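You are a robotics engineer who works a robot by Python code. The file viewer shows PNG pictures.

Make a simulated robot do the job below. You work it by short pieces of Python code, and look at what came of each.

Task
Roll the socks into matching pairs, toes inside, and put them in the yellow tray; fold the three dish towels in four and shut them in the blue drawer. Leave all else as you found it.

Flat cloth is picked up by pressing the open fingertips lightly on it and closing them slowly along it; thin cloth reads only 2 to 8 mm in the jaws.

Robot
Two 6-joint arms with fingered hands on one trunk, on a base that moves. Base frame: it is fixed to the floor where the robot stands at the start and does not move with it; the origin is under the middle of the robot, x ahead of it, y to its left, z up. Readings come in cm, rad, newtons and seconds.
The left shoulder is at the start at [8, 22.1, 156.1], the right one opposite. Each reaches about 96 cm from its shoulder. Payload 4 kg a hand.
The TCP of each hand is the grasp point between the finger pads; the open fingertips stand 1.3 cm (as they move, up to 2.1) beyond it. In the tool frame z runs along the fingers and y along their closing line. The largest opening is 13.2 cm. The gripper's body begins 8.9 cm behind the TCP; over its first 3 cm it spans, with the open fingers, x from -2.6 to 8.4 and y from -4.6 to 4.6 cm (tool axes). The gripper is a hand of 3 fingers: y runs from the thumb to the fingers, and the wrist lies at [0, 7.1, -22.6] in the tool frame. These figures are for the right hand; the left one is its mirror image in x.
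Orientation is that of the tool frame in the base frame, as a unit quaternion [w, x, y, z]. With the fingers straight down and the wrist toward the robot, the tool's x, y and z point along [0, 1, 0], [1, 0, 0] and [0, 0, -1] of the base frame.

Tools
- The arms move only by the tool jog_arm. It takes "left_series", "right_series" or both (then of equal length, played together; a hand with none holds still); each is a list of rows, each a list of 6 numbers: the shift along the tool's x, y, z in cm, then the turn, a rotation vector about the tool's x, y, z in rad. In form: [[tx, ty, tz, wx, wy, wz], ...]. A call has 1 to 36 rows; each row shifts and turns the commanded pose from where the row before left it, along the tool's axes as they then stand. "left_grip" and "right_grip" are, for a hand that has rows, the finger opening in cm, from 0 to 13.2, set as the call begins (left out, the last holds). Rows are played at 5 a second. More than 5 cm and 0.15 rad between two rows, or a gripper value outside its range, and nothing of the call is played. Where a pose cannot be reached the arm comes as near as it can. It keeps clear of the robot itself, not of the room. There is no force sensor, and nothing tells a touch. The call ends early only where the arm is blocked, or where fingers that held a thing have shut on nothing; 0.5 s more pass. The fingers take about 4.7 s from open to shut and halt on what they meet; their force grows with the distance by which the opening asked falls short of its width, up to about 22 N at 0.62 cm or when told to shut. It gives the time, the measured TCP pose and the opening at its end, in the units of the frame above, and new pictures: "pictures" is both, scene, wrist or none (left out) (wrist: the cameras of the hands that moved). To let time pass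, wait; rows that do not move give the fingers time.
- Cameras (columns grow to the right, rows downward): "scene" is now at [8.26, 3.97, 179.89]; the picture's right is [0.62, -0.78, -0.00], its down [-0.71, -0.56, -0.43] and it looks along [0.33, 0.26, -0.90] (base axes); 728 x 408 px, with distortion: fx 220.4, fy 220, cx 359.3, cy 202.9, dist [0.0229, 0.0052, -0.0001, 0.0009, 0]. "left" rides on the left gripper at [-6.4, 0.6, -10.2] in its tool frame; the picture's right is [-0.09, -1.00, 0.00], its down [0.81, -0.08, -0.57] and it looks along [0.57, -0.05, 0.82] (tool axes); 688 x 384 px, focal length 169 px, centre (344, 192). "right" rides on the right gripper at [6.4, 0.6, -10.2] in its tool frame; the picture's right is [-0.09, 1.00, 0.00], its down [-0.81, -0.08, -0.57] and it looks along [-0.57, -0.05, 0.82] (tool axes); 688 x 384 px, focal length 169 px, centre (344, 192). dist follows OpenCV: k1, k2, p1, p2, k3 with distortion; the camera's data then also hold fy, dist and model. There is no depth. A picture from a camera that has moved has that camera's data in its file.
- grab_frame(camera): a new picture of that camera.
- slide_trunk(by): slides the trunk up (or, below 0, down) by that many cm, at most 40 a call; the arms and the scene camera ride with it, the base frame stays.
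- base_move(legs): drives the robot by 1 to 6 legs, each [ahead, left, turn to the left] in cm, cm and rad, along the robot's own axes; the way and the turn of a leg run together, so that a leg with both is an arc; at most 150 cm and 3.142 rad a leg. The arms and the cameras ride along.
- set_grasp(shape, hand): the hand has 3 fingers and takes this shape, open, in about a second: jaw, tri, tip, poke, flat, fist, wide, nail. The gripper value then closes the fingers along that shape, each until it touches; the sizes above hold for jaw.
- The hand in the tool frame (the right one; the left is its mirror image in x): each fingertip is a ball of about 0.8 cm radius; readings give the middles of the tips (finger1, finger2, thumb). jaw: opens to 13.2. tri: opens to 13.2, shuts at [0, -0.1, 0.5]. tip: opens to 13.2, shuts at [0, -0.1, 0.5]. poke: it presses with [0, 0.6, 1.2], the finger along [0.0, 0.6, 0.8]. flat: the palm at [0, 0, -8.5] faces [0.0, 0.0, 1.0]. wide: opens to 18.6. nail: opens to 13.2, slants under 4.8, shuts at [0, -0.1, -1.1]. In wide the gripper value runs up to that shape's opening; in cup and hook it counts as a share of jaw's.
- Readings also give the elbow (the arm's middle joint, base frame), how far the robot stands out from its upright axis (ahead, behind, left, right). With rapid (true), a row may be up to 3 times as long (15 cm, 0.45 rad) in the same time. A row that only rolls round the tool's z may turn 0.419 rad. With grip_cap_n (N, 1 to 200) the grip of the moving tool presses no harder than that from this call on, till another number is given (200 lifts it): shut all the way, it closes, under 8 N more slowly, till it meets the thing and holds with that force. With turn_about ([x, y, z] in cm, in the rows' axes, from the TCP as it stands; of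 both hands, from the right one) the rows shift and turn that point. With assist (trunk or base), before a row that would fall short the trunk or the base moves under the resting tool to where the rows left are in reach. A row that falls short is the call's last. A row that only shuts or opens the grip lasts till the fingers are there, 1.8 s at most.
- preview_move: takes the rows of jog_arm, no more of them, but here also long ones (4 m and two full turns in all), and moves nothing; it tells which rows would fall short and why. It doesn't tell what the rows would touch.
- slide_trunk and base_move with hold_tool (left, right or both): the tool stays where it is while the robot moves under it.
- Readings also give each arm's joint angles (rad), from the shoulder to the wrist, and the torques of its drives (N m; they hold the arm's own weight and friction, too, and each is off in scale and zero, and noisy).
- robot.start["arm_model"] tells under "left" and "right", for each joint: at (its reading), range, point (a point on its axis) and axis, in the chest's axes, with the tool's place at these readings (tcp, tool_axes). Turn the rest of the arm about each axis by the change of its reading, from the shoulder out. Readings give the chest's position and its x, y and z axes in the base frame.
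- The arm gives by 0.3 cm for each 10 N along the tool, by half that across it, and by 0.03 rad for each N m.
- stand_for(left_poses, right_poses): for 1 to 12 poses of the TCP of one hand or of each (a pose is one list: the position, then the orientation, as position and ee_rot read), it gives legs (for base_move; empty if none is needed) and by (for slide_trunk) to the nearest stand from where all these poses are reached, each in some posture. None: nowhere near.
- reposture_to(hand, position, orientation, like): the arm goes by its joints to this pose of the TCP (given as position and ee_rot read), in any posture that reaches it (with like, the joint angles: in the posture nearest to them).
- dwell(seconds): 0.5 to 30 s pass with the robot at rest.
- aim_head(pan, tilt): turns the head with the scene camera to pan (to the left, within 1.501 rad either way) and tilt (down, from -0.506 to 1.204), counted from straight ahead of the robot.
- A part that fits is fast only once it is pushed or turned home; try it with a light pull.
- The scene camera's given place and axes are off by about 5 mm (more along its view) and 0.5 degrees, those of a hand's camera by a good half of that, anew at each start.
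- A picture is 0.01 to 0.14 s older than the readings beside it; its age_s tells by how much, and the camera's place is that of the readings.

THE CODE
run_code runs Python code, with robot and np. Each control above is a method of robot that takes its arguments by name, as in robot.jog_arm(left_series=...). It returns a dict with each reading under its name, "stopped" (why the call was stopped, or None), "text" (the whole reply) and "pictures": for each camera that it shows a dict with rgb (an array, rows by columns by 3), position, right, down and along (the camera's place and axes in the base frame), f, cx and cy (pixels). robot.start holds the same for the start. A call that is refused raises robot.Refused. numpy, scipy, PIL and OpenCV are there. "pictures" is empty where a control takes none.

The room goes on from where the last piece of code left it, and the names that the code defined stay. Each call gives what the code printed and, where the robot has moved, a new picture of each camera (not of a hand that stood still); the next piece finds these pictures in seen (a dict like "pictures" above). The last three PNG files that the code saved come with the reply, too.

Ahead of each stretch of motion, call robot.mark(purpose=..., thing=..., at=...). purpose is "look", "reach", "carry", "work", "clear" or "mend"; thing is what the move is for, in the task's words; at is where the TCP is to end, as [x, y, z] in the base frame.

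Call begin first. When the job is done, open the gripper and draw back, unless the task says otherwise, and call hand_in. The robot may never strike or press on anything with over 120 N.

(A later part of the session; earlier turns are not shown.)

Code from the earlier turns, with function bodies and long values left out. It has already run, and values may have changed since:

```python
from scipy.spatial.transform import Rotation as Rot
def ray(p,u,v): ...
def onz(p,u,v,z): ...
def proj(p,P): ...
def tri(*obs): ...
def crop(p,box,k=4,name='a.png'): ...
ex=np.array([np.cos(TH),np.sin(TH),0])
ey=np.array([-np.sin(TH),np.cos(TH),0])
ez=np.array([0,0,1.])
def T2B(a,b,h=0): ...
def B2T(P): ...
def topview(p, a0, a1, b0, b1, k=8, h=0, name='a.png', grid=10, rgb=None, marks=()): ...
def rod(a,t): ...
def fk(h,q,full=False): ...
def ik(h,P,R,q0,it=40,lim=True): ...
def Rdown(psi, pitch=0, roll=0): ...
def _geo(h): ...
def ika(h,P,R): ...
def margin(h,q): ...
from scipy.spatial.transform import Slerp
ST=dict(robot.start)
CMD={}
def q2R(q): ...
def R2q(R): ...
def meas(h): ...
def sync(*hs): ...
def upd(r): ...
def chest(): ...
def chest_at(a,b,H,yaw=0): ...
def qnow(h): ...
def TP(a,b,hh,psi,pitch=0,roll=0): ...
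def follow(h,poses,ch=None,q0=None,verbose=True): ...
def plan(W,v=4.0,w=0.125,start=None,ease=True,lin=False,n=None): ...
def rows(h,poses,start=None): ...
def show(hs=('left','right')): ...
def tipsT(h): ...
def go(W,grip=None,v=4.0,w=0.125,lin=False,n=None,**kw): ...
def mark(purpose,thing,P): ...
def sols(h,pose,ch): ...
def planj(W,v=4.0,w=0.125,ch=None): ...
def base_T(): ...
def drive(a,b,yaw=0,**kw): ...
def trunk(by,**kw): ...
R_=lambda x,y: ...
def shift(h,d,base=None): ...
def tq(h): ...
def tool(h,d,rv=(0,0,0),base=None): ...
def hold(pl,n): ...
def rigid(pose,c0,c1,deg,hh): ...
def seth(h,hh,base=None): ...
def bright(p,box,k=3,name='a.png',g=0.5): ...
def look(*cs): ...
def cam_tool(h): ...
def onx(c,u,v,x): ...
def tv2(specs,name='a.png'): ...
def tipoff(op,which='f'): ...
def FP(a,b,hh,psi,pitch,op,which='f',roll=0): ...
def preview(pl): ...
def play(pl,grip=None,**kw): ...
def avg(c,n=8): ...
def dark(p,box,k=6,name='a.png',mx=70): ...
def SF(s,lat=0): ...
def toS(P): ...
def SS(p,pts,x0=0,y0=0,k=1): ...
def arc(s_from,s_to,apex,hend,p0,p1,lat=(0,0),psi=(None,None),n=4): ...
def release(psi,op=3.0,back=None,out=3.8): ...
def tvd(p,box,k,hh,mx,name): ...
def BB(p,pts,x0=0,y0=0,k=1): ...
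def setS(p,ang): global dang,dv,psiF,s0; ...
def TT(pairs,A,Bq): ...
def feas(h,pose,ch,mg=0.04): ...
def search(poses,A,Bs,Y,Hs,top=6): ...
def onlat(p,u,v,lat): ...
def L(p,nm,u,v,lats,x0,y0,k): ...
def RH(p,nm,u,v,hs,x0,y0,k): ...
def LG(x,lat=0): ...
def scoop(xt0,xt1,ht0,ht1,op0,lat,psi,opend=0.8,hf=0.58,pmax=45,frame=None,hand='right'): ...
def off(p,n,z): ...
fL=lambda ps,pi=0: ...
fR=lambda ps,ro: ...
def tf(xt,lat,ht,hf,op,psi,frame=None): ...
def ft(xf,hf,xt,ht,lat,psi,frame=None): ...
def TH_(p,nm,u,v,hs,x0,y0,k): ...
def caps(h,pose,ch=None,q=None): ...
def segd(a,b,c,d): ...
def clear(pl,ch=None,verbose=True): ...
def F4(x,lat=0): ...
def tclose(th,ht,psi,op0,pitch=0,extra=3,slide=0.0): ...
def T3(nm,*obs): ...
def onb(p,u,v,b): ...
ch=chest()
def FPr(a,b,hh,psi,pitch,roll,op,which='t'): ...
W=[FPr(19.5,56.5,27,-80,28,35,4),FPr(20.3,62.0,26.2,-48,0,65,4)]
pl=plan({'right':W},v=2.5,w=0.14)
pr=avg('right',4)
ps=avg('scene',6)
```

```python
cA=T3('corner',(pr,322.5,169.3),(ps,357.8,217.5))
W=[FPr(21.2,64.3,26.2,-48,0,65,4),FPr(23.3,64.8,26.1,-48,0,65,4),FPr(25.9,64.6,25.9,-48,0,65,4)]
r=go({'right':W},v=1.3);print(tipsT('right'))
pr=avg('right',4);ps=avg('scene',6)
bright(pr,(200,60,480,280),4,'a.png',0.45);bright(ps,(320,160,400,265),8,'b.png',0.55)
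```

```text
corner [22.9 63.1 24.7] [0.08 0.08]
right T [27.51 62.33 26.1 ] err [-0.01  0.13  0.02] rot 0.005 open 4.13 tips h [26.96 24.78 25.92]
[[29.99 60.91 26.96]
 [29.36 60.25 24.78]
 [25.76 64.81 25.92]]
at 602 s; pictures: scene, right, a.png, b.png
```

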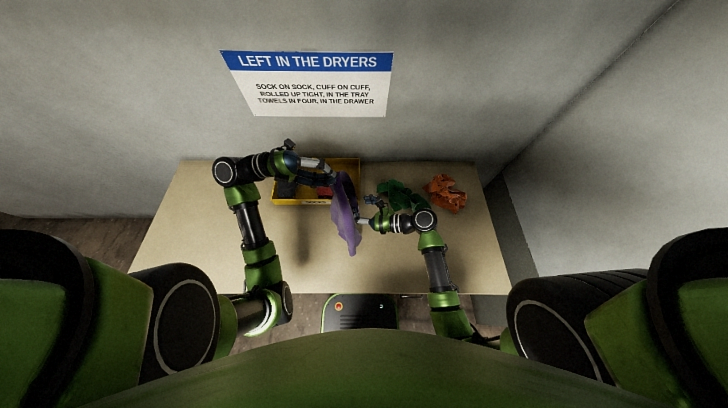

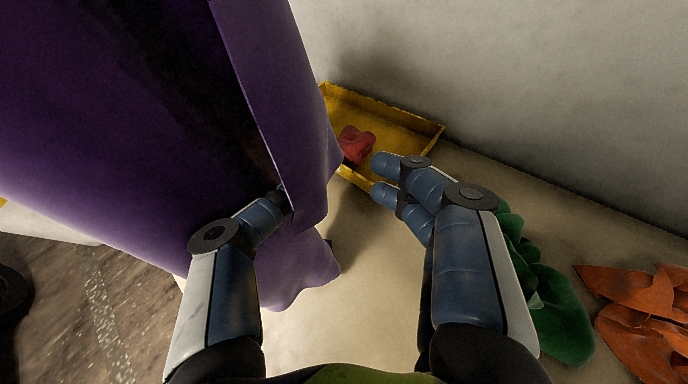

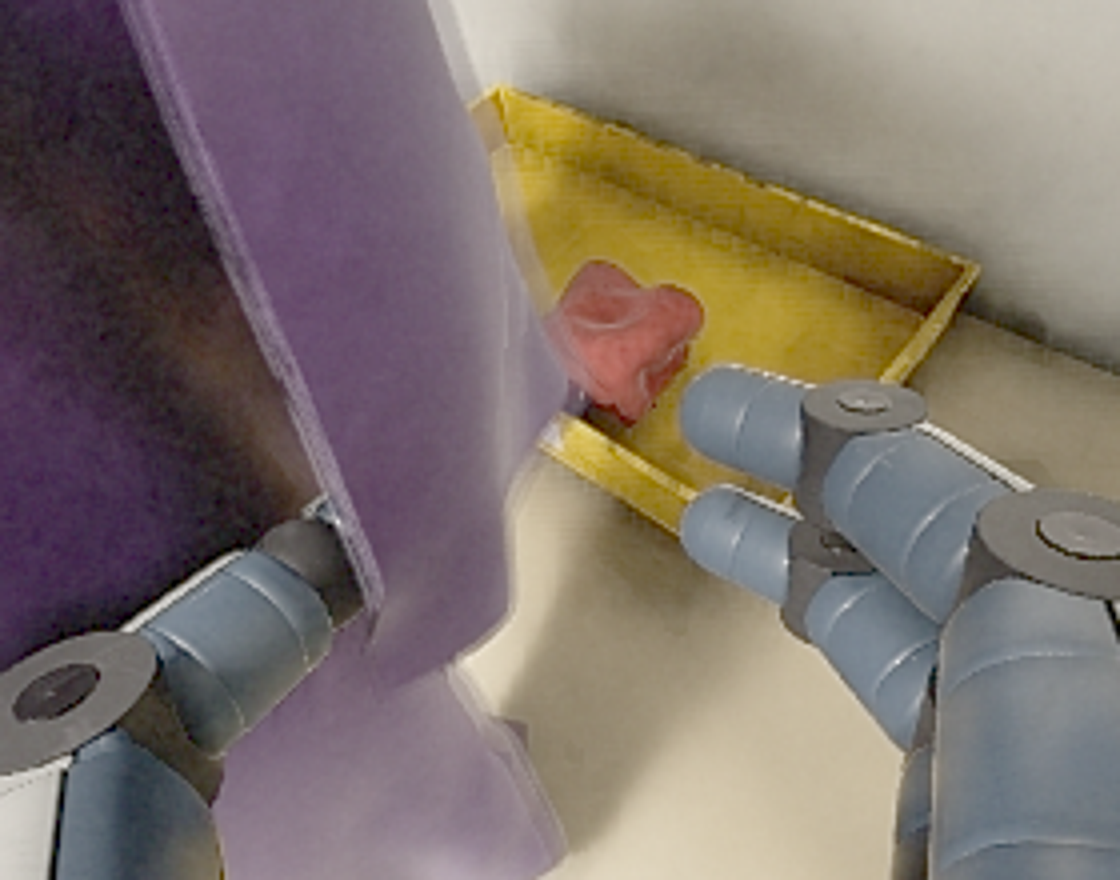

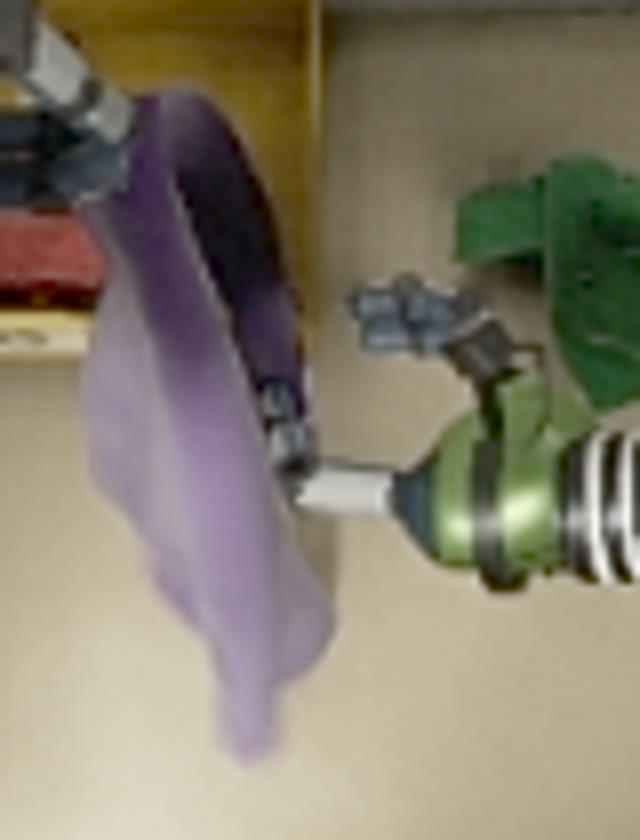

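```python
def aclose(hand,op0,extra=3,tmove=0.5):
    "close in the air; the thumb tip moves only tmove toward the fingers"
    P,R=CMD[hand];N=int(np.ceil(op0/0.56));out=[]
    for k in range(1,N+1):
        op=max(0,op0-0.56*k);out.append((P+R[:,1]*(-(op0-op)/2+tmove*k/N),R))
    return out+[out[-1]]*extra
mark('work','purple dish towel',CMD['right'])
r=play({'right':aclose('right',4.1)},grip={'right':0},grip_cap_n=14)
pr=avg('right',3)
bright(pr,(200,60,480,280),4,'a.png',0.45)
for H in (156,):
    ch=chest()
    for hh in (30,40,48):
        for (psi,pit,ro) in [(90,0,-60),(90,20,-40),(90,40,-20),(90,40,0),(90,60,0),(110,30,-30),(70,20,-60),(110,60,0)]:
            print(hh,psi,pit,ro,round(float(feas('left',TP(24,76,hh,psi,pit,ro),ch)),2),round(float(feas('right',TP(24,50,hh,-psi,pit,-ro),ch)),2),end=' | ')
        print()
```

```text
right T [26.5  63.45 26.16] err [0.02 0.1  0.08] rot 0.003 open 0.0 tips h [27.04 24.83 25.96]
30 90 0 -60 0.24 0.24 | 30 90 20 -40 0.04 0.11 | 30 90 40 -20 0.11 0.12 | 30 90 40 0 0.08 0.11 | 30 90 60 0 0.06 0.08 | 30 110 30 -30 0.1 0.19 | 30 70 20 -60 -0.2 -0.15 | 30 110 60 0 0.09 0.09 | 
40 90 0 -60 -0.03 -0.03 | 40 90 20 -40 0.01 0.0 | 40 90 40 -20 0.23 0.23 | 40 90 40 0 0.08 0.1 | 40 90 60 0 0.14 0.16 | 40 110 30 -30 -0.02 -0.02 | 40 70 20 -60 -0.14 -0.1 | 40 110 60 0 0.14 0.14 | 
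48 90 0 -60 -0.22 -0.22 | 48 90 20 -40 -0.14 -0.15 | 48 90 40 -20 0.12 0.1 | 48 90 40 0 0.1 0.11 | 48 90 60 0 0.22 0.24 | 48 110 30 -30 -0.18 -0.18 | 48 70 20 -60 -0.02 -0.03 | 48 110 60 0 0.25 0.23 |
at 606 s; pictures: scene, right, a.png
```

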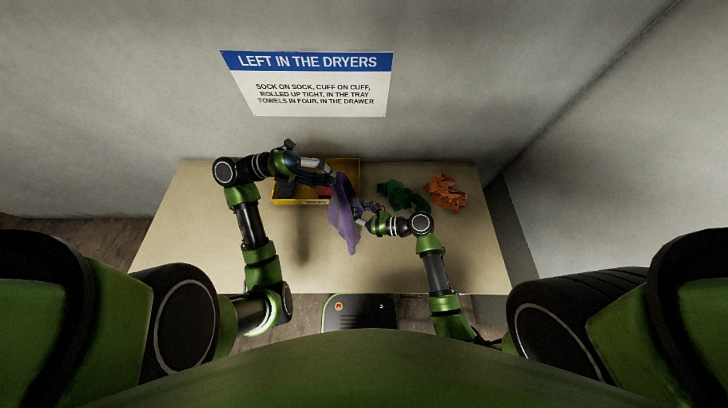

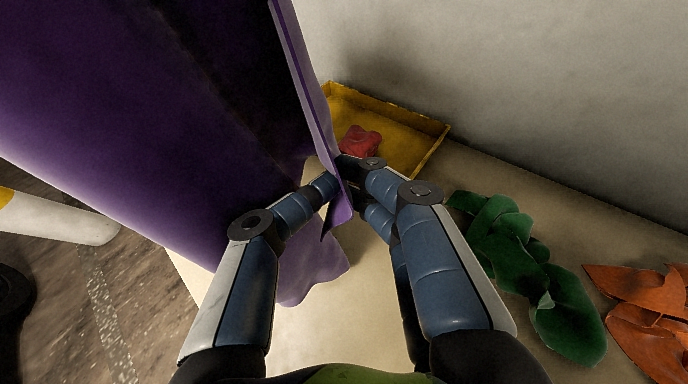

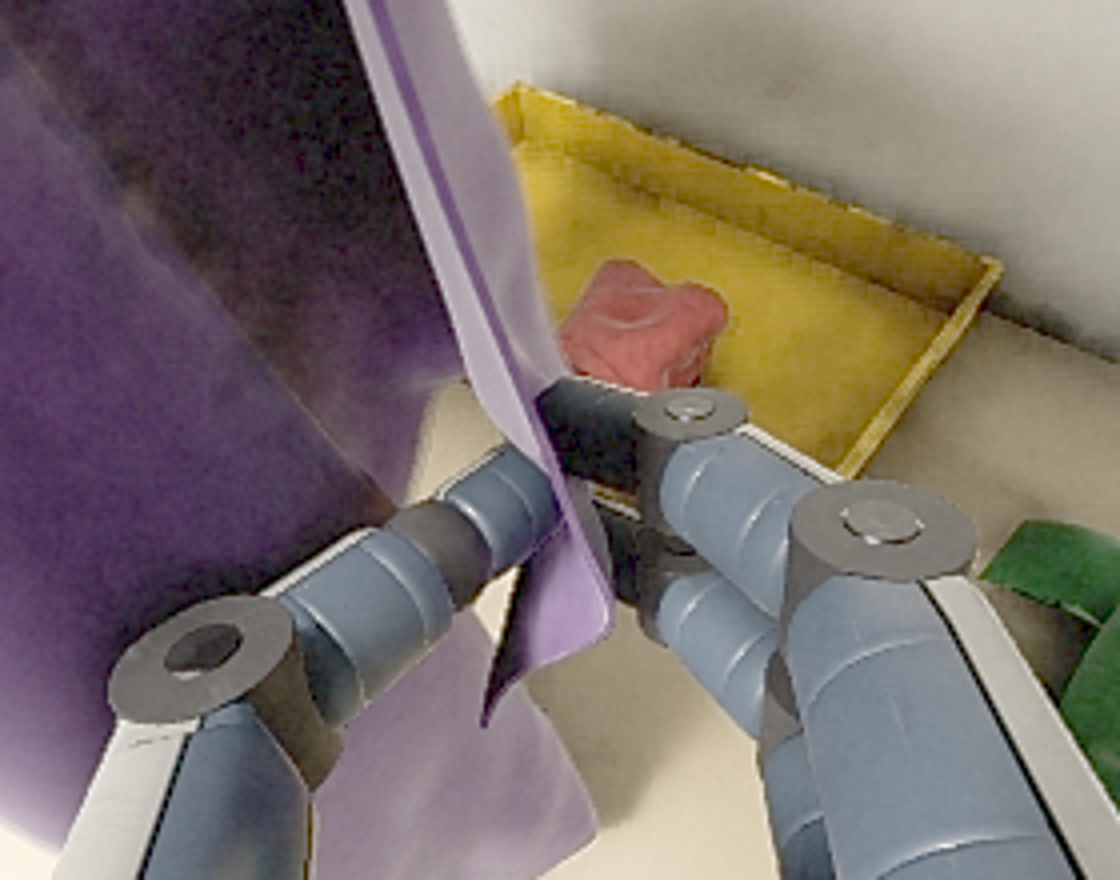

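```python
def grid(hand,a,b,hh,ch,psis,pits,rolls,mn=0.15):
    out=[]
    for psi in psis:
        for pit in pits:
            for ro in rolls:
                m=feas(hand,TP(a,b,hh,psi,pit,ro),ch)
                if m>mn: out.append((round(float(m),2),psi,pit,ro))
    return sorted(out,reverse=True)
ch=chest_at(-26,77,156.1,0)
for a,hh in [(35,47),(13,24),(35,3)]:
    print(a,hh,'R',grid('right',a,64.5,hh,ch,(-40,-55,-70,-90),(-30,0,25,50,70),(-20,0,20,40))[:14])
    print(a,hh,'L',grid('left',a,89.5,hh,ch,(70,90,110),(0,25,50,70),(20,0,-20,-40))[:14])
```

```text
35 47 R [(0.68, -90, 70, 40), (0.58, -90, 70, 20), (0.55, -90, 50, 40), (0.52, -70, 70, 40), (0.47, -90, 50, 20), (0.43, -90, 25, 40), (0.42, -70, 50, 40), (0.3, -90, 70, 0), (0.29, -90, 0, 40), (0.27, -55, 70, 40), (0.27, -70, 25, 40), (0.27, -90, 25, 20), (0.24, -70, 70, 20), (0.24, -90, 50, 0)]
35 47 L [(0.68, 90, 70, -40), (0.64, 110, 70, -20), (0.63, 110, 70, 0), (0.58, 90, 70, -20), (0.55, 90, 50, -40), (0.53, 110, 50, 0), (0.52, 70, 70, -40), (0.51, 110, 50, -20), (0.47, 90, 50, -20), (0.46, 110, 25, -20), (0.43, 90, 25, -40), (0.41, 70, 50, -40), (0.37, 110, 50, -40), (0.36, 110, 70, 20)]
13 24 R [(0.35, -90, -30, 20), (0.3, -70, -30, 20), (0.3, -90, -30, 40), (0.29, -40, -30, 40), (0.29, -90, 0, 20), (0.28, -55, -30, 20), (0.27, -90, 0, 40), (0.26, -55, -30, 40), (0.26, -70, -30, 40), (0.21, -70, 0, 20), (0.19, -40, -30, 20), (0.19, -70, 0, 40), (0.17, -90, 0, 0)]
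13 24 L [(0.35, 110, 25, -40), (0.35, 110, 0, 0), (0.29, 90, 0, -20), (0.27, 110, 0, -40), (0.27, 90, 0, -40), (0.26, 110, 0, -20), (0.21, 70, 0, -20), (0.2, 110, 25, 20), (0.17, 90, 0, 0), (0.16, 70, 0, -40), (0.15, 110, 25, 0)]
35 3 R [(0.61, -55, -30, 40), (0.55, -40, -30, 20), (0.55, -55, -30, 20), (0.54, -70, -30, 40), (0.52, -40, -30, 40), (0.52, -70, -30, 20), (0.52, -90, 0, 40), (0.5, -90, 0, 20), (0.44, -70, 0, 40), (0.42, -90, -30, 20), (0.38, -90, -30, 40), (0.33, -70, 0, 20), (0.27, -40, -30, 0), (0.26, -90, 25, 40)]
35 3 L [(0.52, 110, 0, -20), (0.52, 90, 0, -40), (0.5, 90, 0, -20), (0.44, 110, 25, -20), (0.44, 70, 0, -40), (0.4, 110, 25, -40), (0.33, 70, 0, -20), (0.26, 90, 25, -40), (0.24, 110, 0, 0)]
at 606 s; pictures: none, as the robot has not moved
```

```python
mark('work','purple dish towel',TP(33,65,48,-90,25,35))
r=drive(-26,77,0);show()
Lp=B2T(CMD['left'][0]);Rp=B2T(CMD['right'][0])
def spread(Lp,Rp,Le,Re,d0,d1,n,oriL,oriR):
    "swing the right hand up round the left one at a steady distance"
    Wl=[];Wr=[];v0=(Rp-Lp)/np.linalg.norm(Rp-Lp);v1=(Re-Le)/np.linalg.norm(Re-Le)
    sl=Slerp([0,1],Rot.from_matrix([CMD['left'][1],TP(0,0,0,*oriL)[1]]));sr=Slerp([0,1],Rot.from_matrix([CMD['right'][1],TP(0,0,0,*oriR)[1]]))
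    for t in np.linspace(0,1,n+1)[1:]:
        l=Lp+(Le-Lp)*t;v=v0*(1-t)+v1*t;v/=np.linalg.norm(v);d=d0+(d1-d0)*t-1.5*np.sin(np.pi*t)
        Wl.append((T2B(*l),sl(t).as_matrix()));Wr.append((T2B(*(l+v*d)),sr(t).as_matrix()))
    return {'left':Wl,'right':Wr}
W=spread(Lp,Rp,np.array([31,89.3,48.]),np.array([31,64.8,48.]),np.linalg.norm(Rp-Lp),24.3,5,(90,35,-30),(-85,30,35))
pl=plan(W,v=2.6);follow('left',pl['left']);follow('right',pl['right']);clear(pl)
r=play(pl)
pr=avg('right',2);ps=avg('scene',4);pl_=avg('left',2)
bright(ps,(270,130,450,300),5,'b.png',0.55)
```

```text
base [-25.83  76.49  -0.01]
left T [16.12 83.8  50.06] err [0. 0. 0.] rot 0.000 open 0.0 tips h [49.28 49.74 50.42]
right T [18.6  77.25 26.14] err [0. 0. 0.] rot 0.000 open 0.0 tips h [27.02 24.81 25.94]
left n 13 margins [1.6  1.19 0.4  0.92 0.4  0.8 ] maxstep 0.07 end [ 0.21  0.22  2.16  1.31 -1.56  1.97] min|q6| 1.56
right n 13 margins [1.7  0.85 0.38 1.55 0.4  1.12] maxstep 0.14 end [ 0.15  0.22  2.18  1.26 -1.59  1.88] min|q6| 1.39
clearance (np.float64(15.3), 0, 'fing', 'cam')
left T [30.94 89.39 48.08] err [-0.05  0.09  0.08] rot 0.004 open 0.0 tips h [47.87 47.24 48.17]
right T [30.92 65.05 48.04] err [-0.07  0.06  0.04] rot 0.003 open 0.0 tips h [48.12 46.97 48.15]
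at 615 s; pictures: scene, right, left, b.png
```

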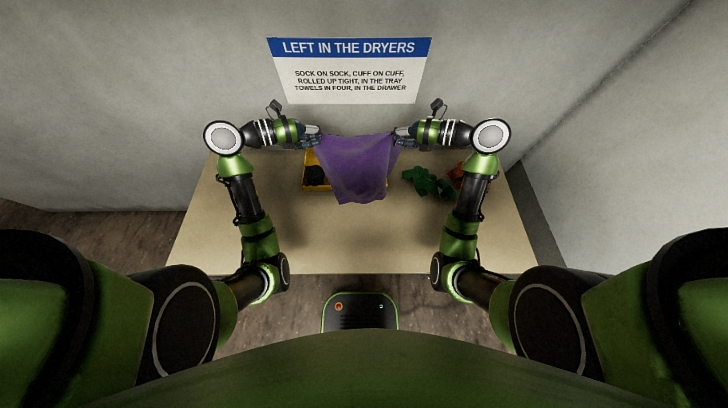

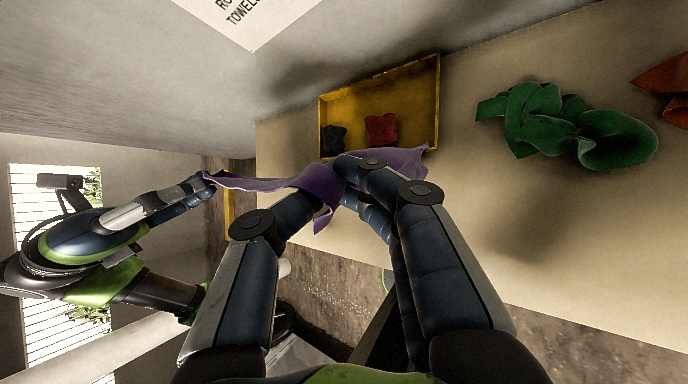

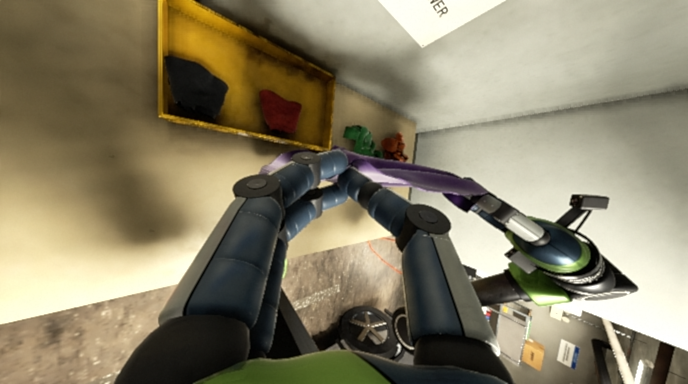

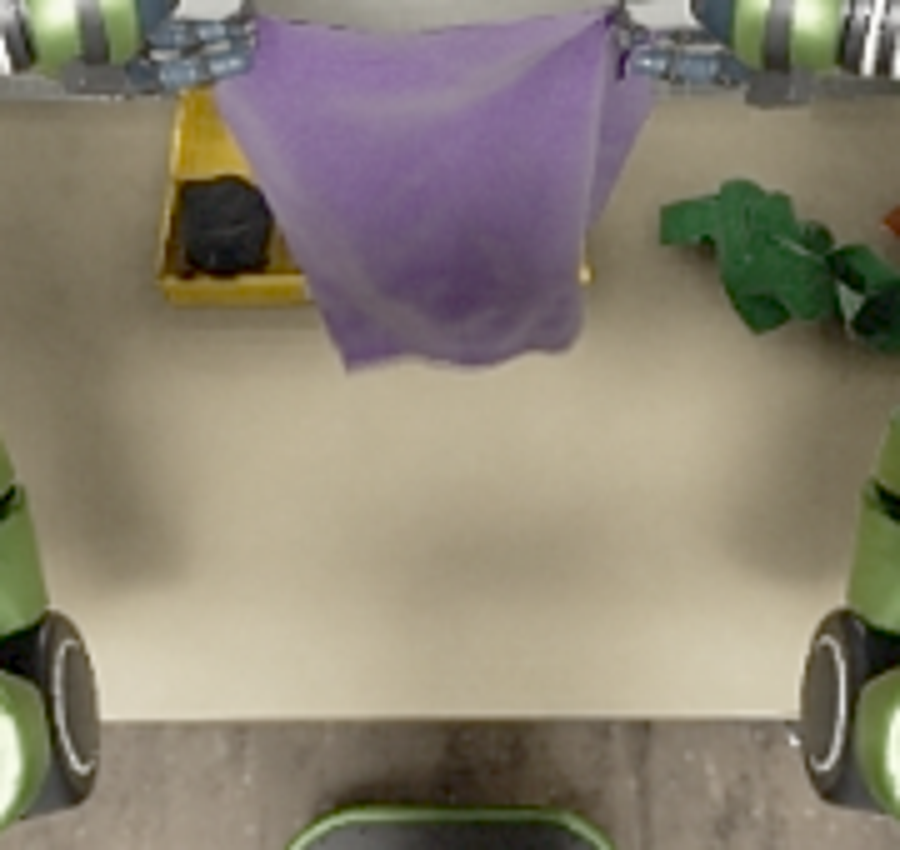

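```python
pr=avg('right',4);ps=avg('scene',6);pl_=avg('left',4)
bright(pr,(190,110,450,250),5,'a.png',0.45);bright(pl_,(240,120,500,240),5,'c.png',0.45);bright(ps,(300,120,420,215),9,'b.png',0.55)
def ona(p,u,v,a):
    o,d=ray(p,u,v);t=(a-B2T(o)[0])/(d@ex);return B2T(o+t*d).round(1)
for nm,u,v in [('BL',339.4,204.4),('BM',364,203.2),('BR',385,200)]: print(nm,[ona(ps,u,v,a) for a in (29,31,33)])
```

```text
BL [array([29. , 85.5,  7.5]), array([31. , 85.9,  3.5]), array([33. , 86.3, -0.5])]
BM [array([29. , 74.3,  8.6]), array([31. , 74.2,  4.6]), array([33. , 74.1,  0.6])]
BR [array([29. , 65.1, 11.6]), array([31. , 64.6,  7.8]), array([33. , 64.1,  3.9])]
at 615 s; pictures: a.png, c.png, b.png
```

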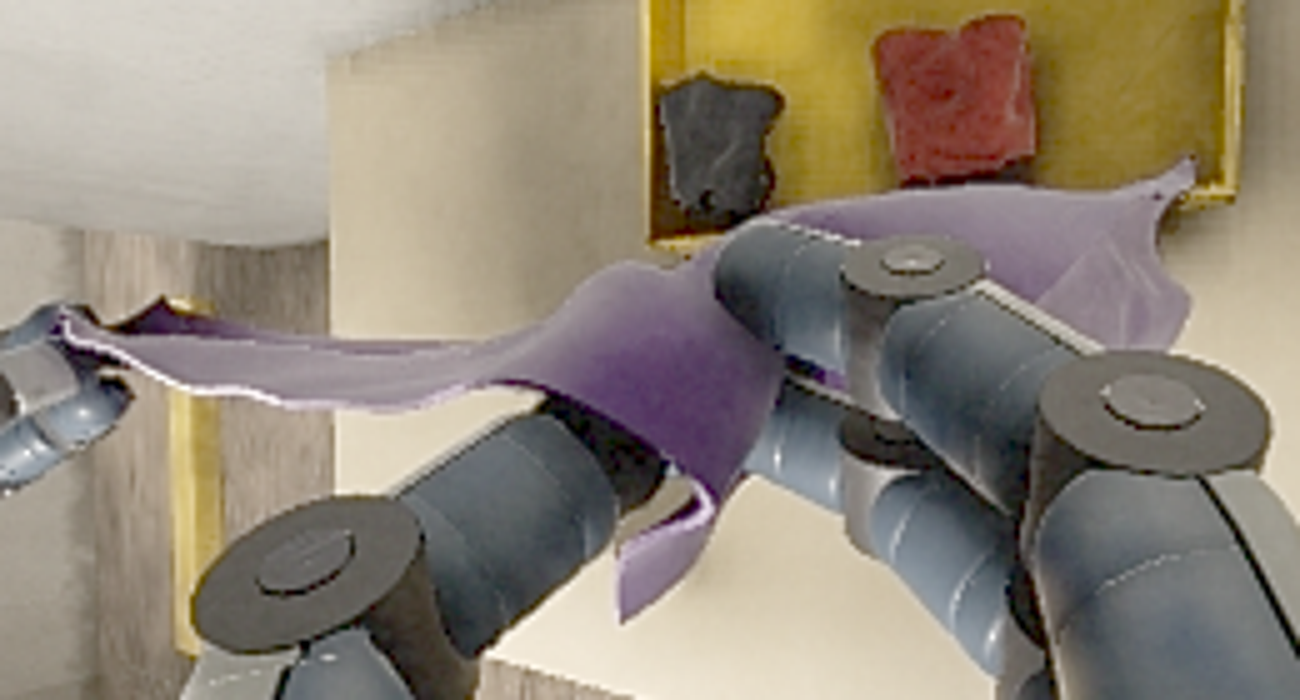

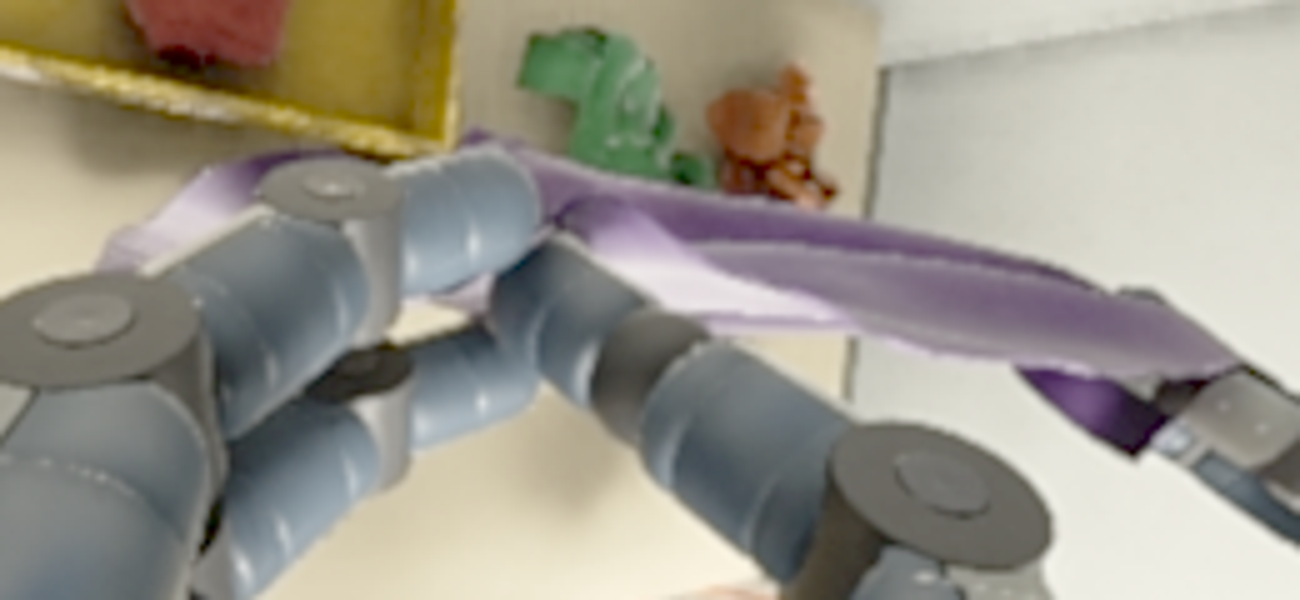

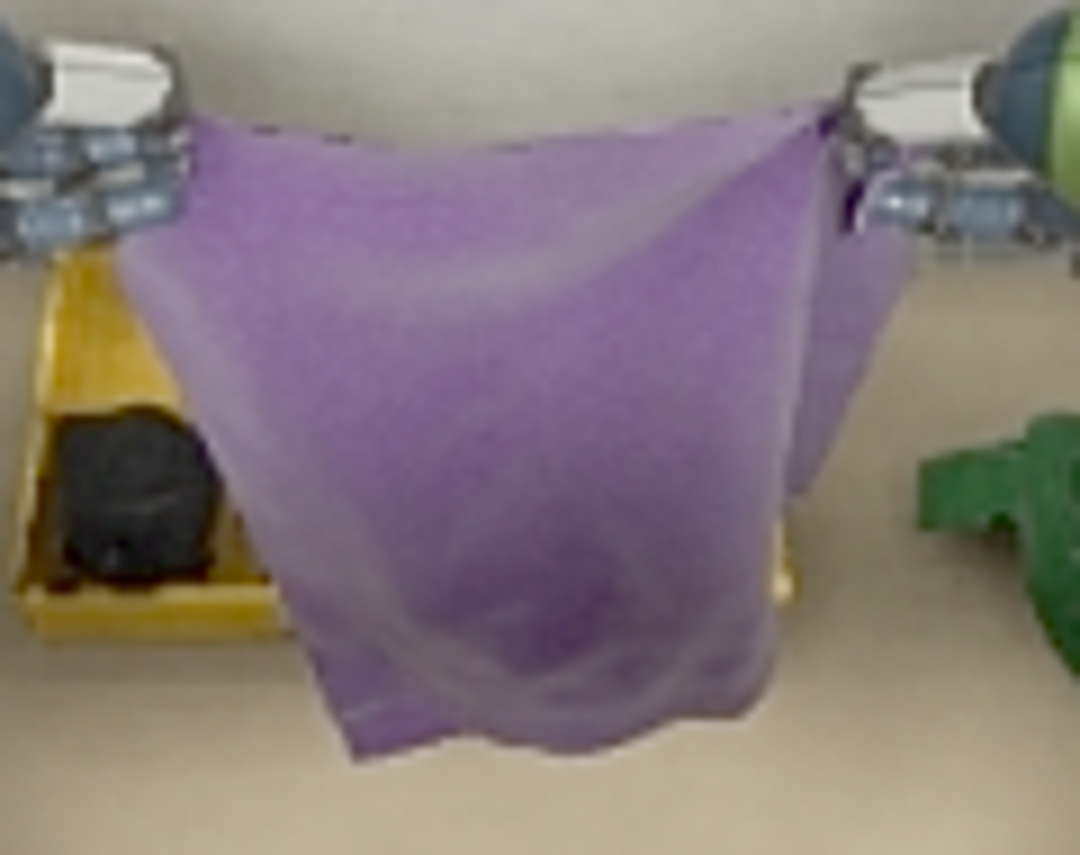

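```python
T3('BR',(pr,428,142),(ps,388.9,175));T3('BR fold',(pr,190+1190/5,110+305/5),(ps,300+755/9,120+712/9));T3('BL',(pl_,240+440/5,120+295/5),(ps,339.4,204.4))
T3('TR tip',(pr,190+622/5,110+625/5),(pl_,240+1135/5,120+458/5))
ch=chest()
print(grid('right',31,64,48,ch,(-45,-55,-65),(0,25,50,70),(0,20,40,60),0.05))
print(grid('right',31,64,38,ch,(-45,-55,-65),(0,25,50,70),(0,20,40,60),0.05))
print(grid('right',15,64,23,ch,(-45,-55,-65),(-30,0,25,50,70),(0,20,40,60),0.05))
```

```text
BR [40.3 63.4 14.8] [0.44 0.44]
BR fold [34.6 64.7  2.3] [0.44 0.44]
BL [26.1 80.7 24.9] [6.15 6.15]
TR tip [27.6 66.7 49.3] [0.23 0.23]
[(0.65, -65, 70, 60), (0.56, -65, 50, 60), (0.55, -55, 70, 60), (0.44, -65, 70, 40), (0.43, -65, 25, 60), (0.42, -55, 50, 60), (0.39, -45, 70, 60), (0.33, -65, 50, 40), (0.29, -55, 70, 40), (0.29, -65, 0, 60), (0.27, -55, 25, 60), (0.26, -45, 50, 60), (0.19, -65, 70, 20), (0.18, -55, 50, 40), (0.17, -65, 25, 40), (0.15, -55, 0, 60), (0.14, -45, 70, 40), (0.12, -45, 25, 60), (0.1, -65, 50, 20)]
[(0.55, -65, 70, 60), (0.52, -65, 50, 60), (0.45, -65, 25, 60), (0.42, -55, 70, 60), (0.42, -65, 0, 60), (0.34, -55, 50, 60), (0.32, -65, 70, 40), (0.27, -55, 25, 60), (0.27, -65, 50, 40), (0.25, -45, 70, 60), (0.24, -55, 0, 60), (0.21, -65, 25, 40), (0.16, -45, 50, 60), (0.16, -55, 70, 40), (0.16, -65, 0, 40), (0.11, -55, 50, 40), (0.09, -45, 25, 60), (0.08, -45, 0, 60), (0.06, -55, 25, 40), (0.06, -65, 70, 20)]
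[(0.4, -65, -30, 60), (0.35, -65, -30, 20), (0.33, -45, -30, 40), (0.31, -55, -30, 40), (0.31, -65, -30, 40), (0.3, -55, -30, 20), (0.24, -45, -30, 20), (0.18, -65, 0, 40), (0.17, -55, 0, 40), (0.15, -65, 0, 20), (0.13, -55, -30, 60), (0.09, -65, 25, 40), (0.07, -55, 70, 60), (0.07, -55, 50, 60), (0.07, -65, 50, 40)]
at 615 s; pictures: none, as the robot has not moved
```

```python
W={'left':[TP(29.5,89.8,48.5,90,35,-30)],'right':[TP(29.5,64.3,48.5,-78,28,35)]}
pl=plan(W,n=5);follow('right',pl['right'])
r=play(pl)
pr=avg('right',4);ps=avg('scene',6);pl_=avg('left',4)
bright(pr,(190,110,450,250),5,'a.png',0.45);bright(ps,(300,120,420,215),9,'b.png',0.55)
```

```text
right n 5 margins [1.68 1.38 0.39 1.51 0.29 1.12] maxstep 0.03 end [ 0.19  0.26  2.16  1.35 -1.72  1.86] min|q6| 1.60
left T [29.41 89.84 48.55] err [-0.08  0.05  0.05] rot 0.004 open 0.0 tips h [48.34 47.71 48.64]
right T [29.45 64.35 48.52] err [-0.05  0.06  0.02] rot 0.003 open 0.0 tips h [48.61 47.44 48.6 ]
at 620 s; pictures: scene, right, left, a.png, b.png
```

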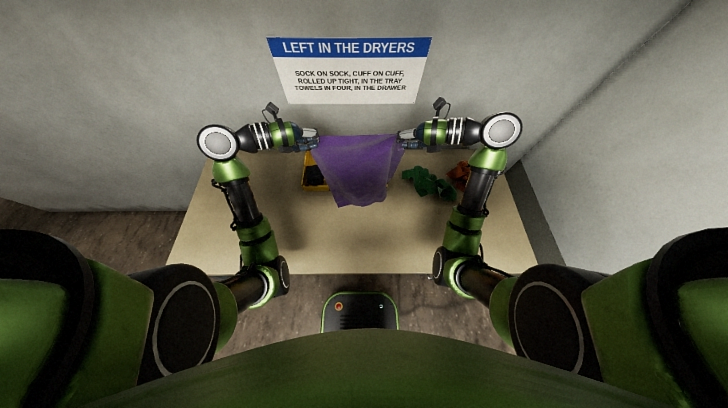

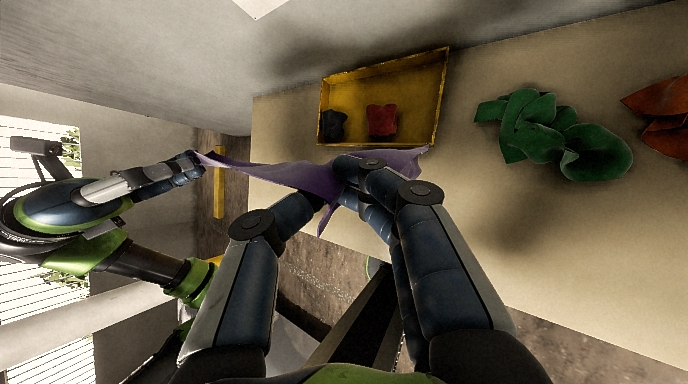

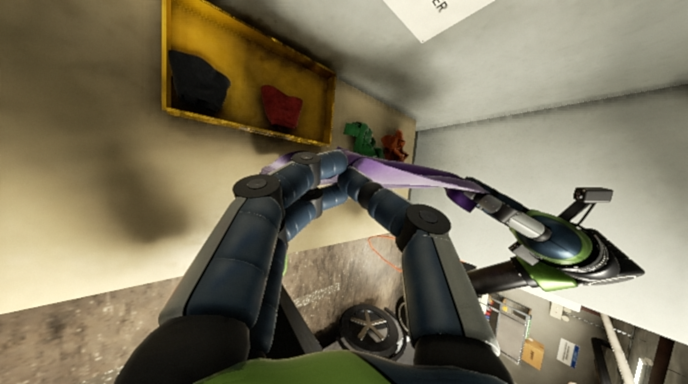

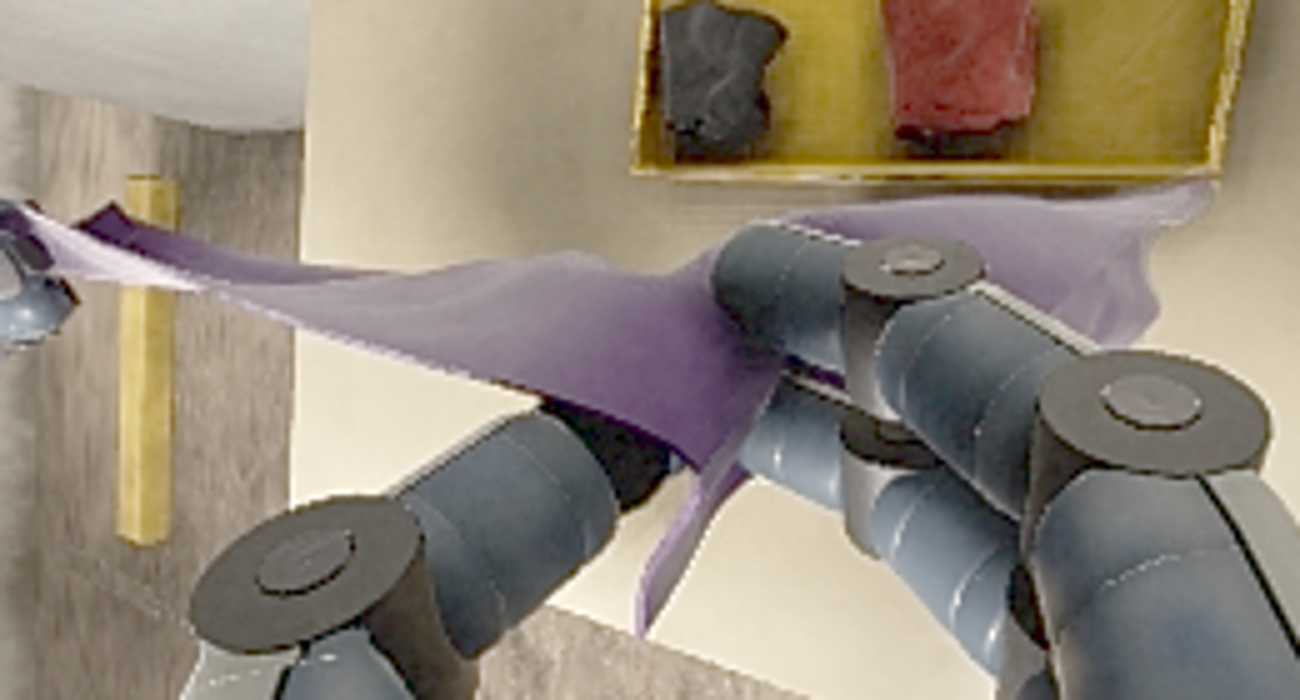

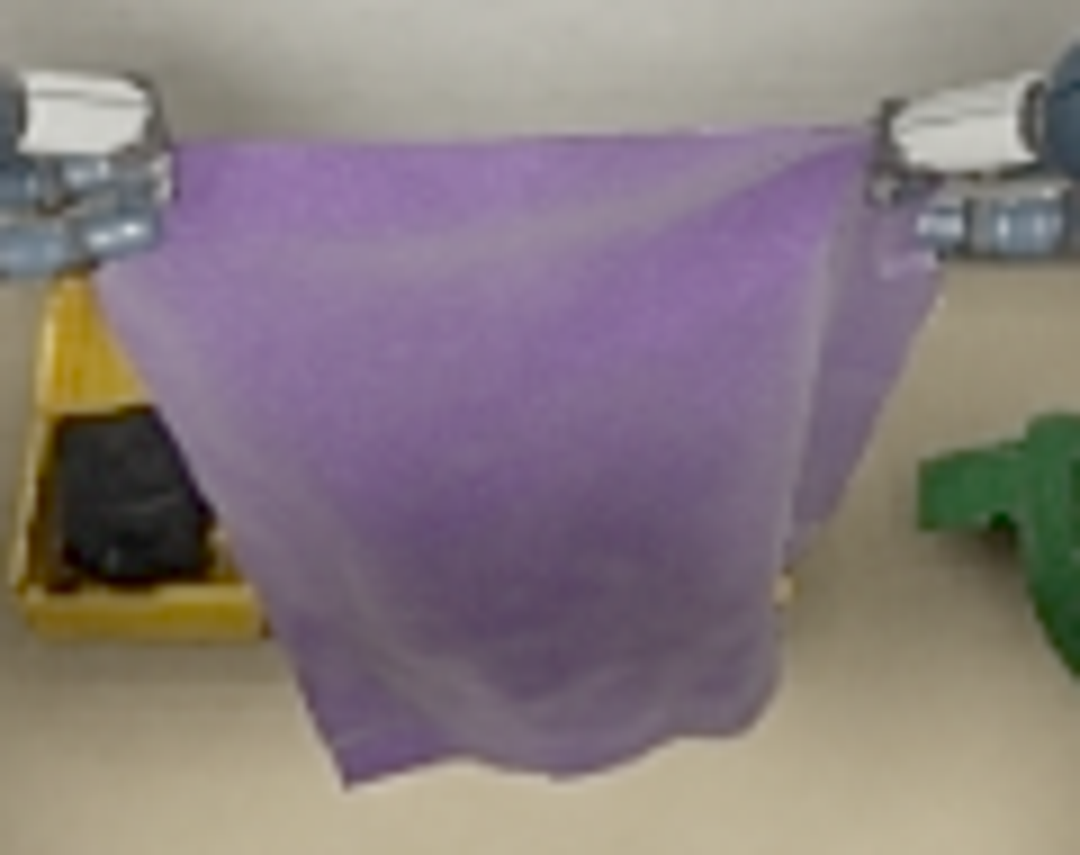

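```python
def two(a,bc,hh,sep,oL,oR): return TP(a,bc+sep/2,hh,*oL),TP(a,bc-sep/2,hh,*oR)
def W2(L): return {'left':[x[0] for x in L],'right':[x[1] for x in L]}
sep=25.3
W=W2([two(30.5,77.5,44,sep,(90,30,-30),(-78,24,35)),two(26,79.5,38,sep,(90,20,-30),(-76,12,35)),two(20,80.5,32,sep,(90,10,-30),(-74,0,35))])
pl=plan(W,v=2.0);follow('right',pl['right']);follow('left',pl['left'])
mark('work','purple dish towel',W['right'][-1])
r=play(pl)
pr=avg('right',3);ps=avg('scene',6);pl_=avg('left',3)
bright(ps,(290,130,430,260),7,'b.png',0.55)
tv2([(pr,(5,45,55,100),18,0,0.5),(pl_,(5,45,55,100),18,0,0.5)],'c.png')
```

```text
right n 12 margins [1.68 0.95 0.25 1.53 0.29 1.17] maxstep 0.06 end [-0.11 -0.2   2.31  0.79 -1.62  1.42] min|q6| 1.62
left n 12 margins [1.65 0.93 0.25 1.56 0.35 1.04] maxstep 0.05 end [ 0.18 -0.22  2.32  0.94 -1.63  1.53] min|q6| 1.58
left T [19.86 93.13 32.04] err [-0.14 -0.    0.04] rot 0.003 open 0.0 tips h [32.12 31.15 31.88]
right T [20.01 67.91 32.04] err [0.02 0.06 0.04] rot 0.004 open 0.0 tips h [32.4  30.8  31.74]
at 624 s; pictures: scene, right, left, b.png, c.png
```

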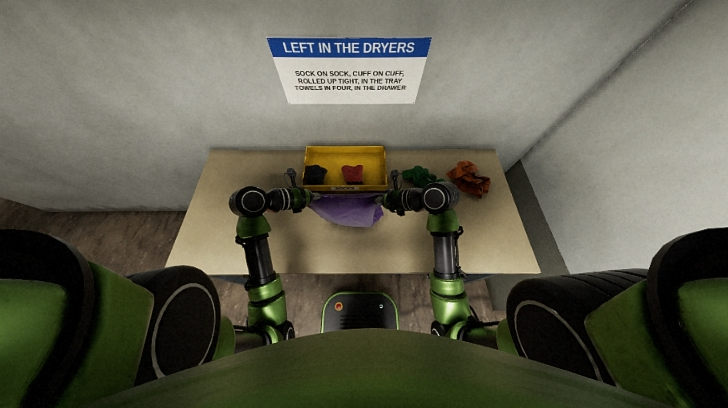

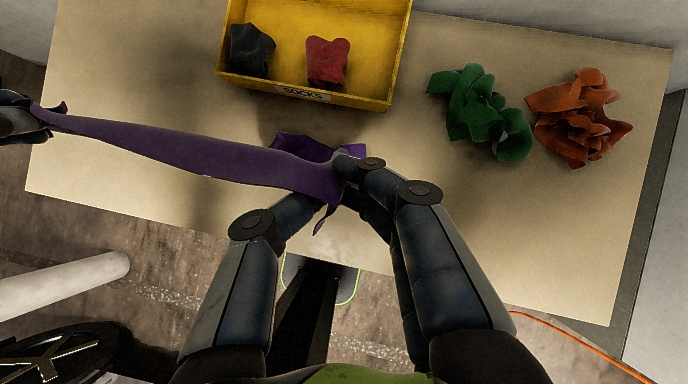

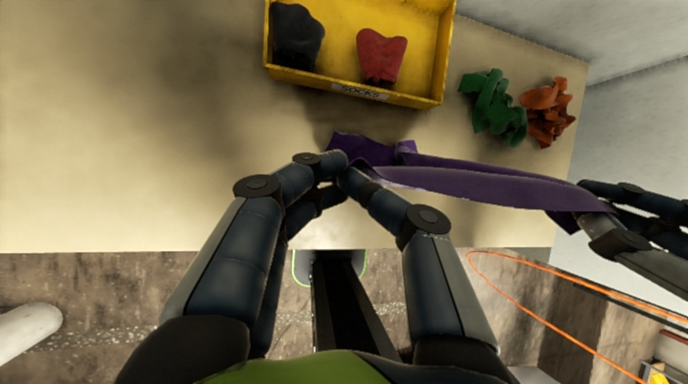

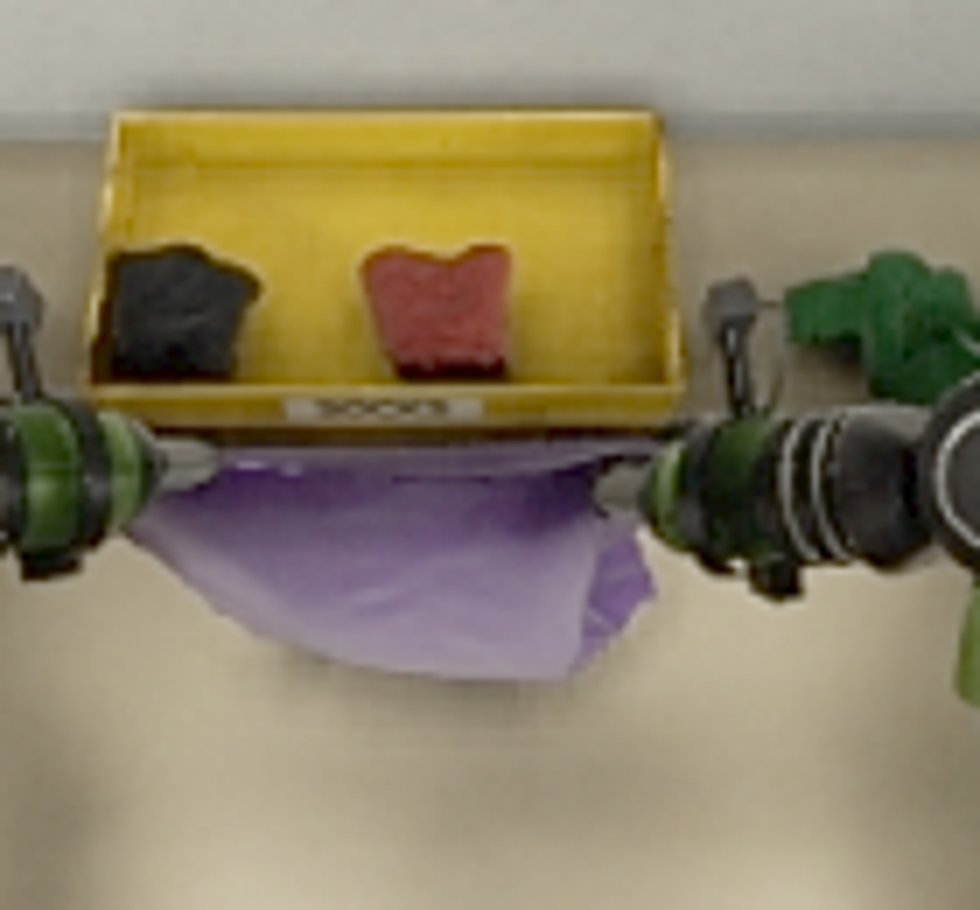

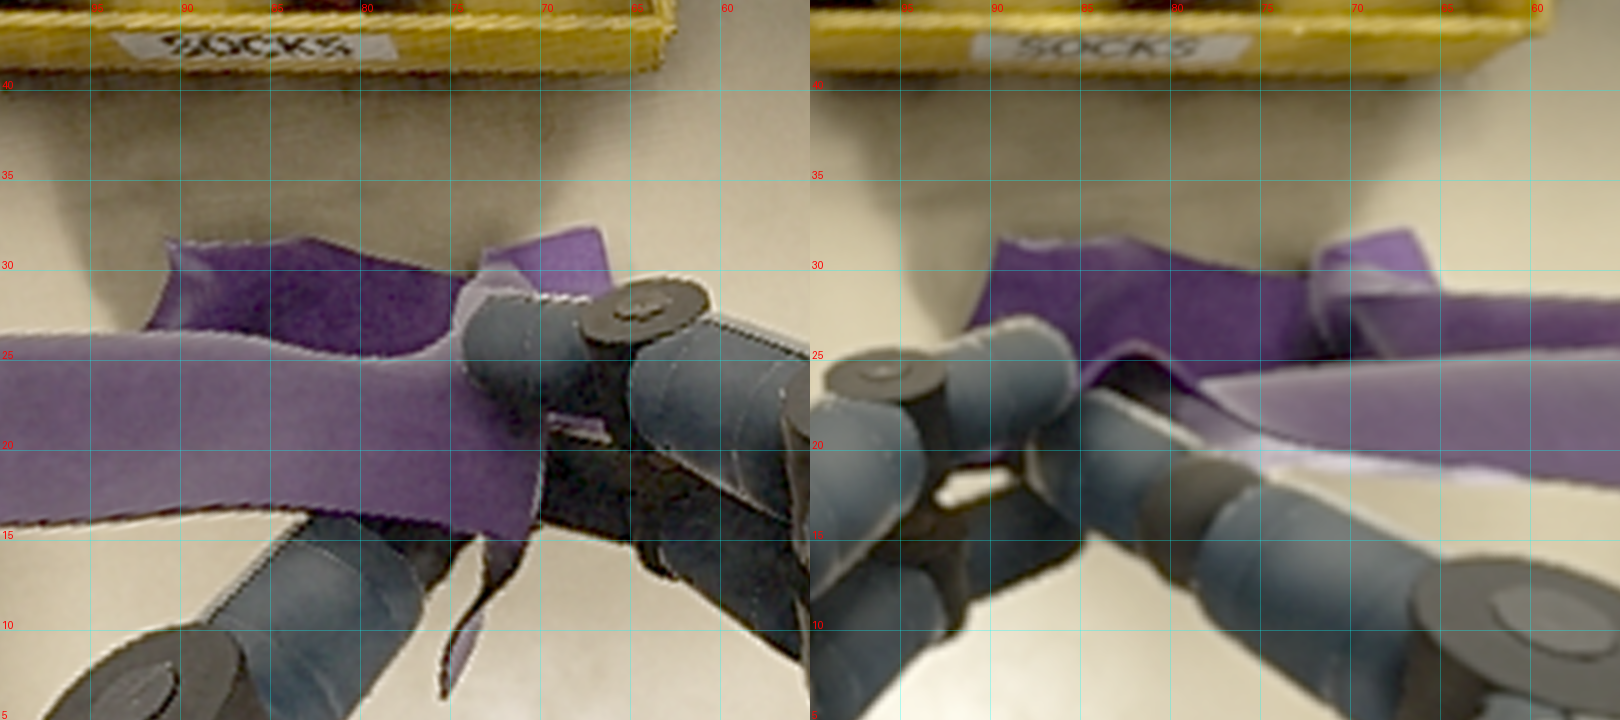

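```python
R0=TP(0,0,0,-48,0,65)[1];l_t=R0.T@(0.98*ex-0.21*ez);s_t=R0.T@(0.21*ex+0.98*ez)
def hang(ori):
    R=TP(0,0,0,*ori)[1];l=R@l_t;s=R@s_t
    return np.round([l@ex,l@ey,l@ez],2),round(float(np.degrees(np.arctan2(s@ey,s@ex))))
for o in [(-78,28,35),(-90,45,0),(-90,45,10),(-80,45,0),(-100,45,0),(-90,55,0)]: print(o,hang(o))
ch=chest()
for a,hh in [(32,48),(27,38),(21,32),(16,25)]:
    print(a,hh,[(o,round(float(feas('right',TP(a,67,hh,*o),ch)),2)) for o in [(-90,45,0),(-90,45,10),(-100,45,0),(-100,45,5),(-110,45,0),(-90,55,0),(-90,35,10)]])
```

```text
(-78, 28, 35) (array([ 0.58, -0.21, -0.79]), -26)
(-90, 45, 0) (array([ 0.12,  0.07, -0.99]), -17)
(-90, 45, 10) (array([ 0.25,  0.04, -0.97]), -24)
(-80, 45, 0) (array([ 0.1 ,  0.09, -0.99]), -7)
(-100, 45, 0) (array([ 0.13,  0.04, -0.99]), -27)
(-90, 55, 0) (array([ 0.12,  0.24, -0.97]), -18)
32 48 [((-90, 45, 0), 0.25), ((-90, 45, 10), 0.35), ((-100, 45, 0), 0.38), ((-100, 45, 5), 0.44), ((-110, 45, 0), 0.52), ((-90, 55, 0), 0.31), ((-90, 35, 10), 0.27)]
27 38 [((-90, 45, 0), 0.23), ((-90, 45, 10), 0.35), ((-100, 45, 0), 0.38), ((-100, 45, 5), 0.44), ((-110, 45, 0), 0.54), ((-90, 55, 0), 0.26), ((-90, 35, 10), 0.3)]
21 32 [((-90, 45, 0), 0.21), ((-90, 45, 10), 0.32), ((-100, 45, 0), 0.36), ((-100, 45, 5), 0.34), ((-110, 45, 0), 0.31), ((-90, 55, 0), 0.21), ((-90, 35, 10), 0.31)]
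16 25 [((-90, 45, 0), 0.19), ((-90, 45, 10), 0.25), ((-100, 45, 0), 0.25), ((-100, 45, 5), 0.2), ((-110, 45, 0), 0.16), ((-90, 55, 0), 0.15), ((-90, 35, 10), 0.26)]
at 624 s; pictures: none, as the robot has not moved
```

```python
RL0=TP(0,0,0,118,0,0)[1];sL=RL0.T@(0.707*ex-0.707*ey);lL=RL0.T@(-0.707*ex-0.707*ey)
res=[]
for psi in range(85,126,5):
    for pit in range(-10,41,10):
        for ro in range(-70,1,10):
            m=min(feas('left',TP(a,92.5,hh,psi,pit,ro),ch) for a,hh in [(31,48),(26,38)])
            if m>0.15:
                R=TP(0,0,0,psi,pit,ro)[1];res.append((round(float(-(R@sL)@ey),2),round(float((R@lL)@ey),2),round(float(m),2),psi,pit,ro))
print(sorted(res,reverse=True)[:12])
```

```text
[(0.99, -0.1, 0.16, 85, -10, -70), (0.99, -0.1, 0.15, 85, -10, -60), (0.99, -0.11, 0.18, 85, -10, -50), (0.98, -0.16, 0.17, 90, -10, -50), (0.97, -0.24, 0.2, 85, 0, -50), (0.97, -0.25, 0.17, 85, 0, -60), (0.96, -0.21, 0.16, 95, -10, -50), (0.96, -0.26, 0.18, 85, 0, -70), (0.96, -0.29, 0.19, 90, 0, -40), (0.96, -0.29, 0.18, 90, 0, -50), (0.96, -0.29, 0.16, 90, 0, -70), (0.94, -0.34, 0.16, 95, 0, -50)]
at 624 s; pictures: none, as the robot has not moved
```

```python
W=W2([two(26,79.5,41,25.3,(91,6,-36),(-88,28,14)),two(31,79,49,25.4,(92,3,-42),(-95,42,-2))])
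pl=plan(W,v=2.6);follow('right',pl['right']);follow('left',pl['left'])
mark('mend','purple dish towel',W['right'][-1])
r=play(pl)
pr=avg('right',3);ps=avg('scene',6);pl_=avg('left',3)
bright(pr,(190,80,480,250),4,'a.png',0.45);bright(ps,(295,120,415,215),9,'b.png',0.55)
```

```text
right n 10 margins [1.7  1.   0.27 1.32 0.24 0.72] maxstep 0.12 end [ 0.17  0.47  1.8   1.54 -1.75  2.29] min|q6| 1.66
left n 10 margins [1.7  0.95 0.19 1.93 0.25 1.2 ] maxstep 0.06 end [ 0.02  0.24  2.36  0.74 -1.75  1.8 ] min|q6| 1.63
left T [30.84 91.68 49.04] err [-0.16  0.    0.04] rot 0.007 open 0.0 tips h [49.46 48.   48.85]
right T [30.9  66.4  48.97] err [-0.09  0.11 -0.03] rot 0.006 open 0.0 tips h [48.26 48.56 49.18]
at 630 s; pictures: scene, right, left, a.png, b.png
```

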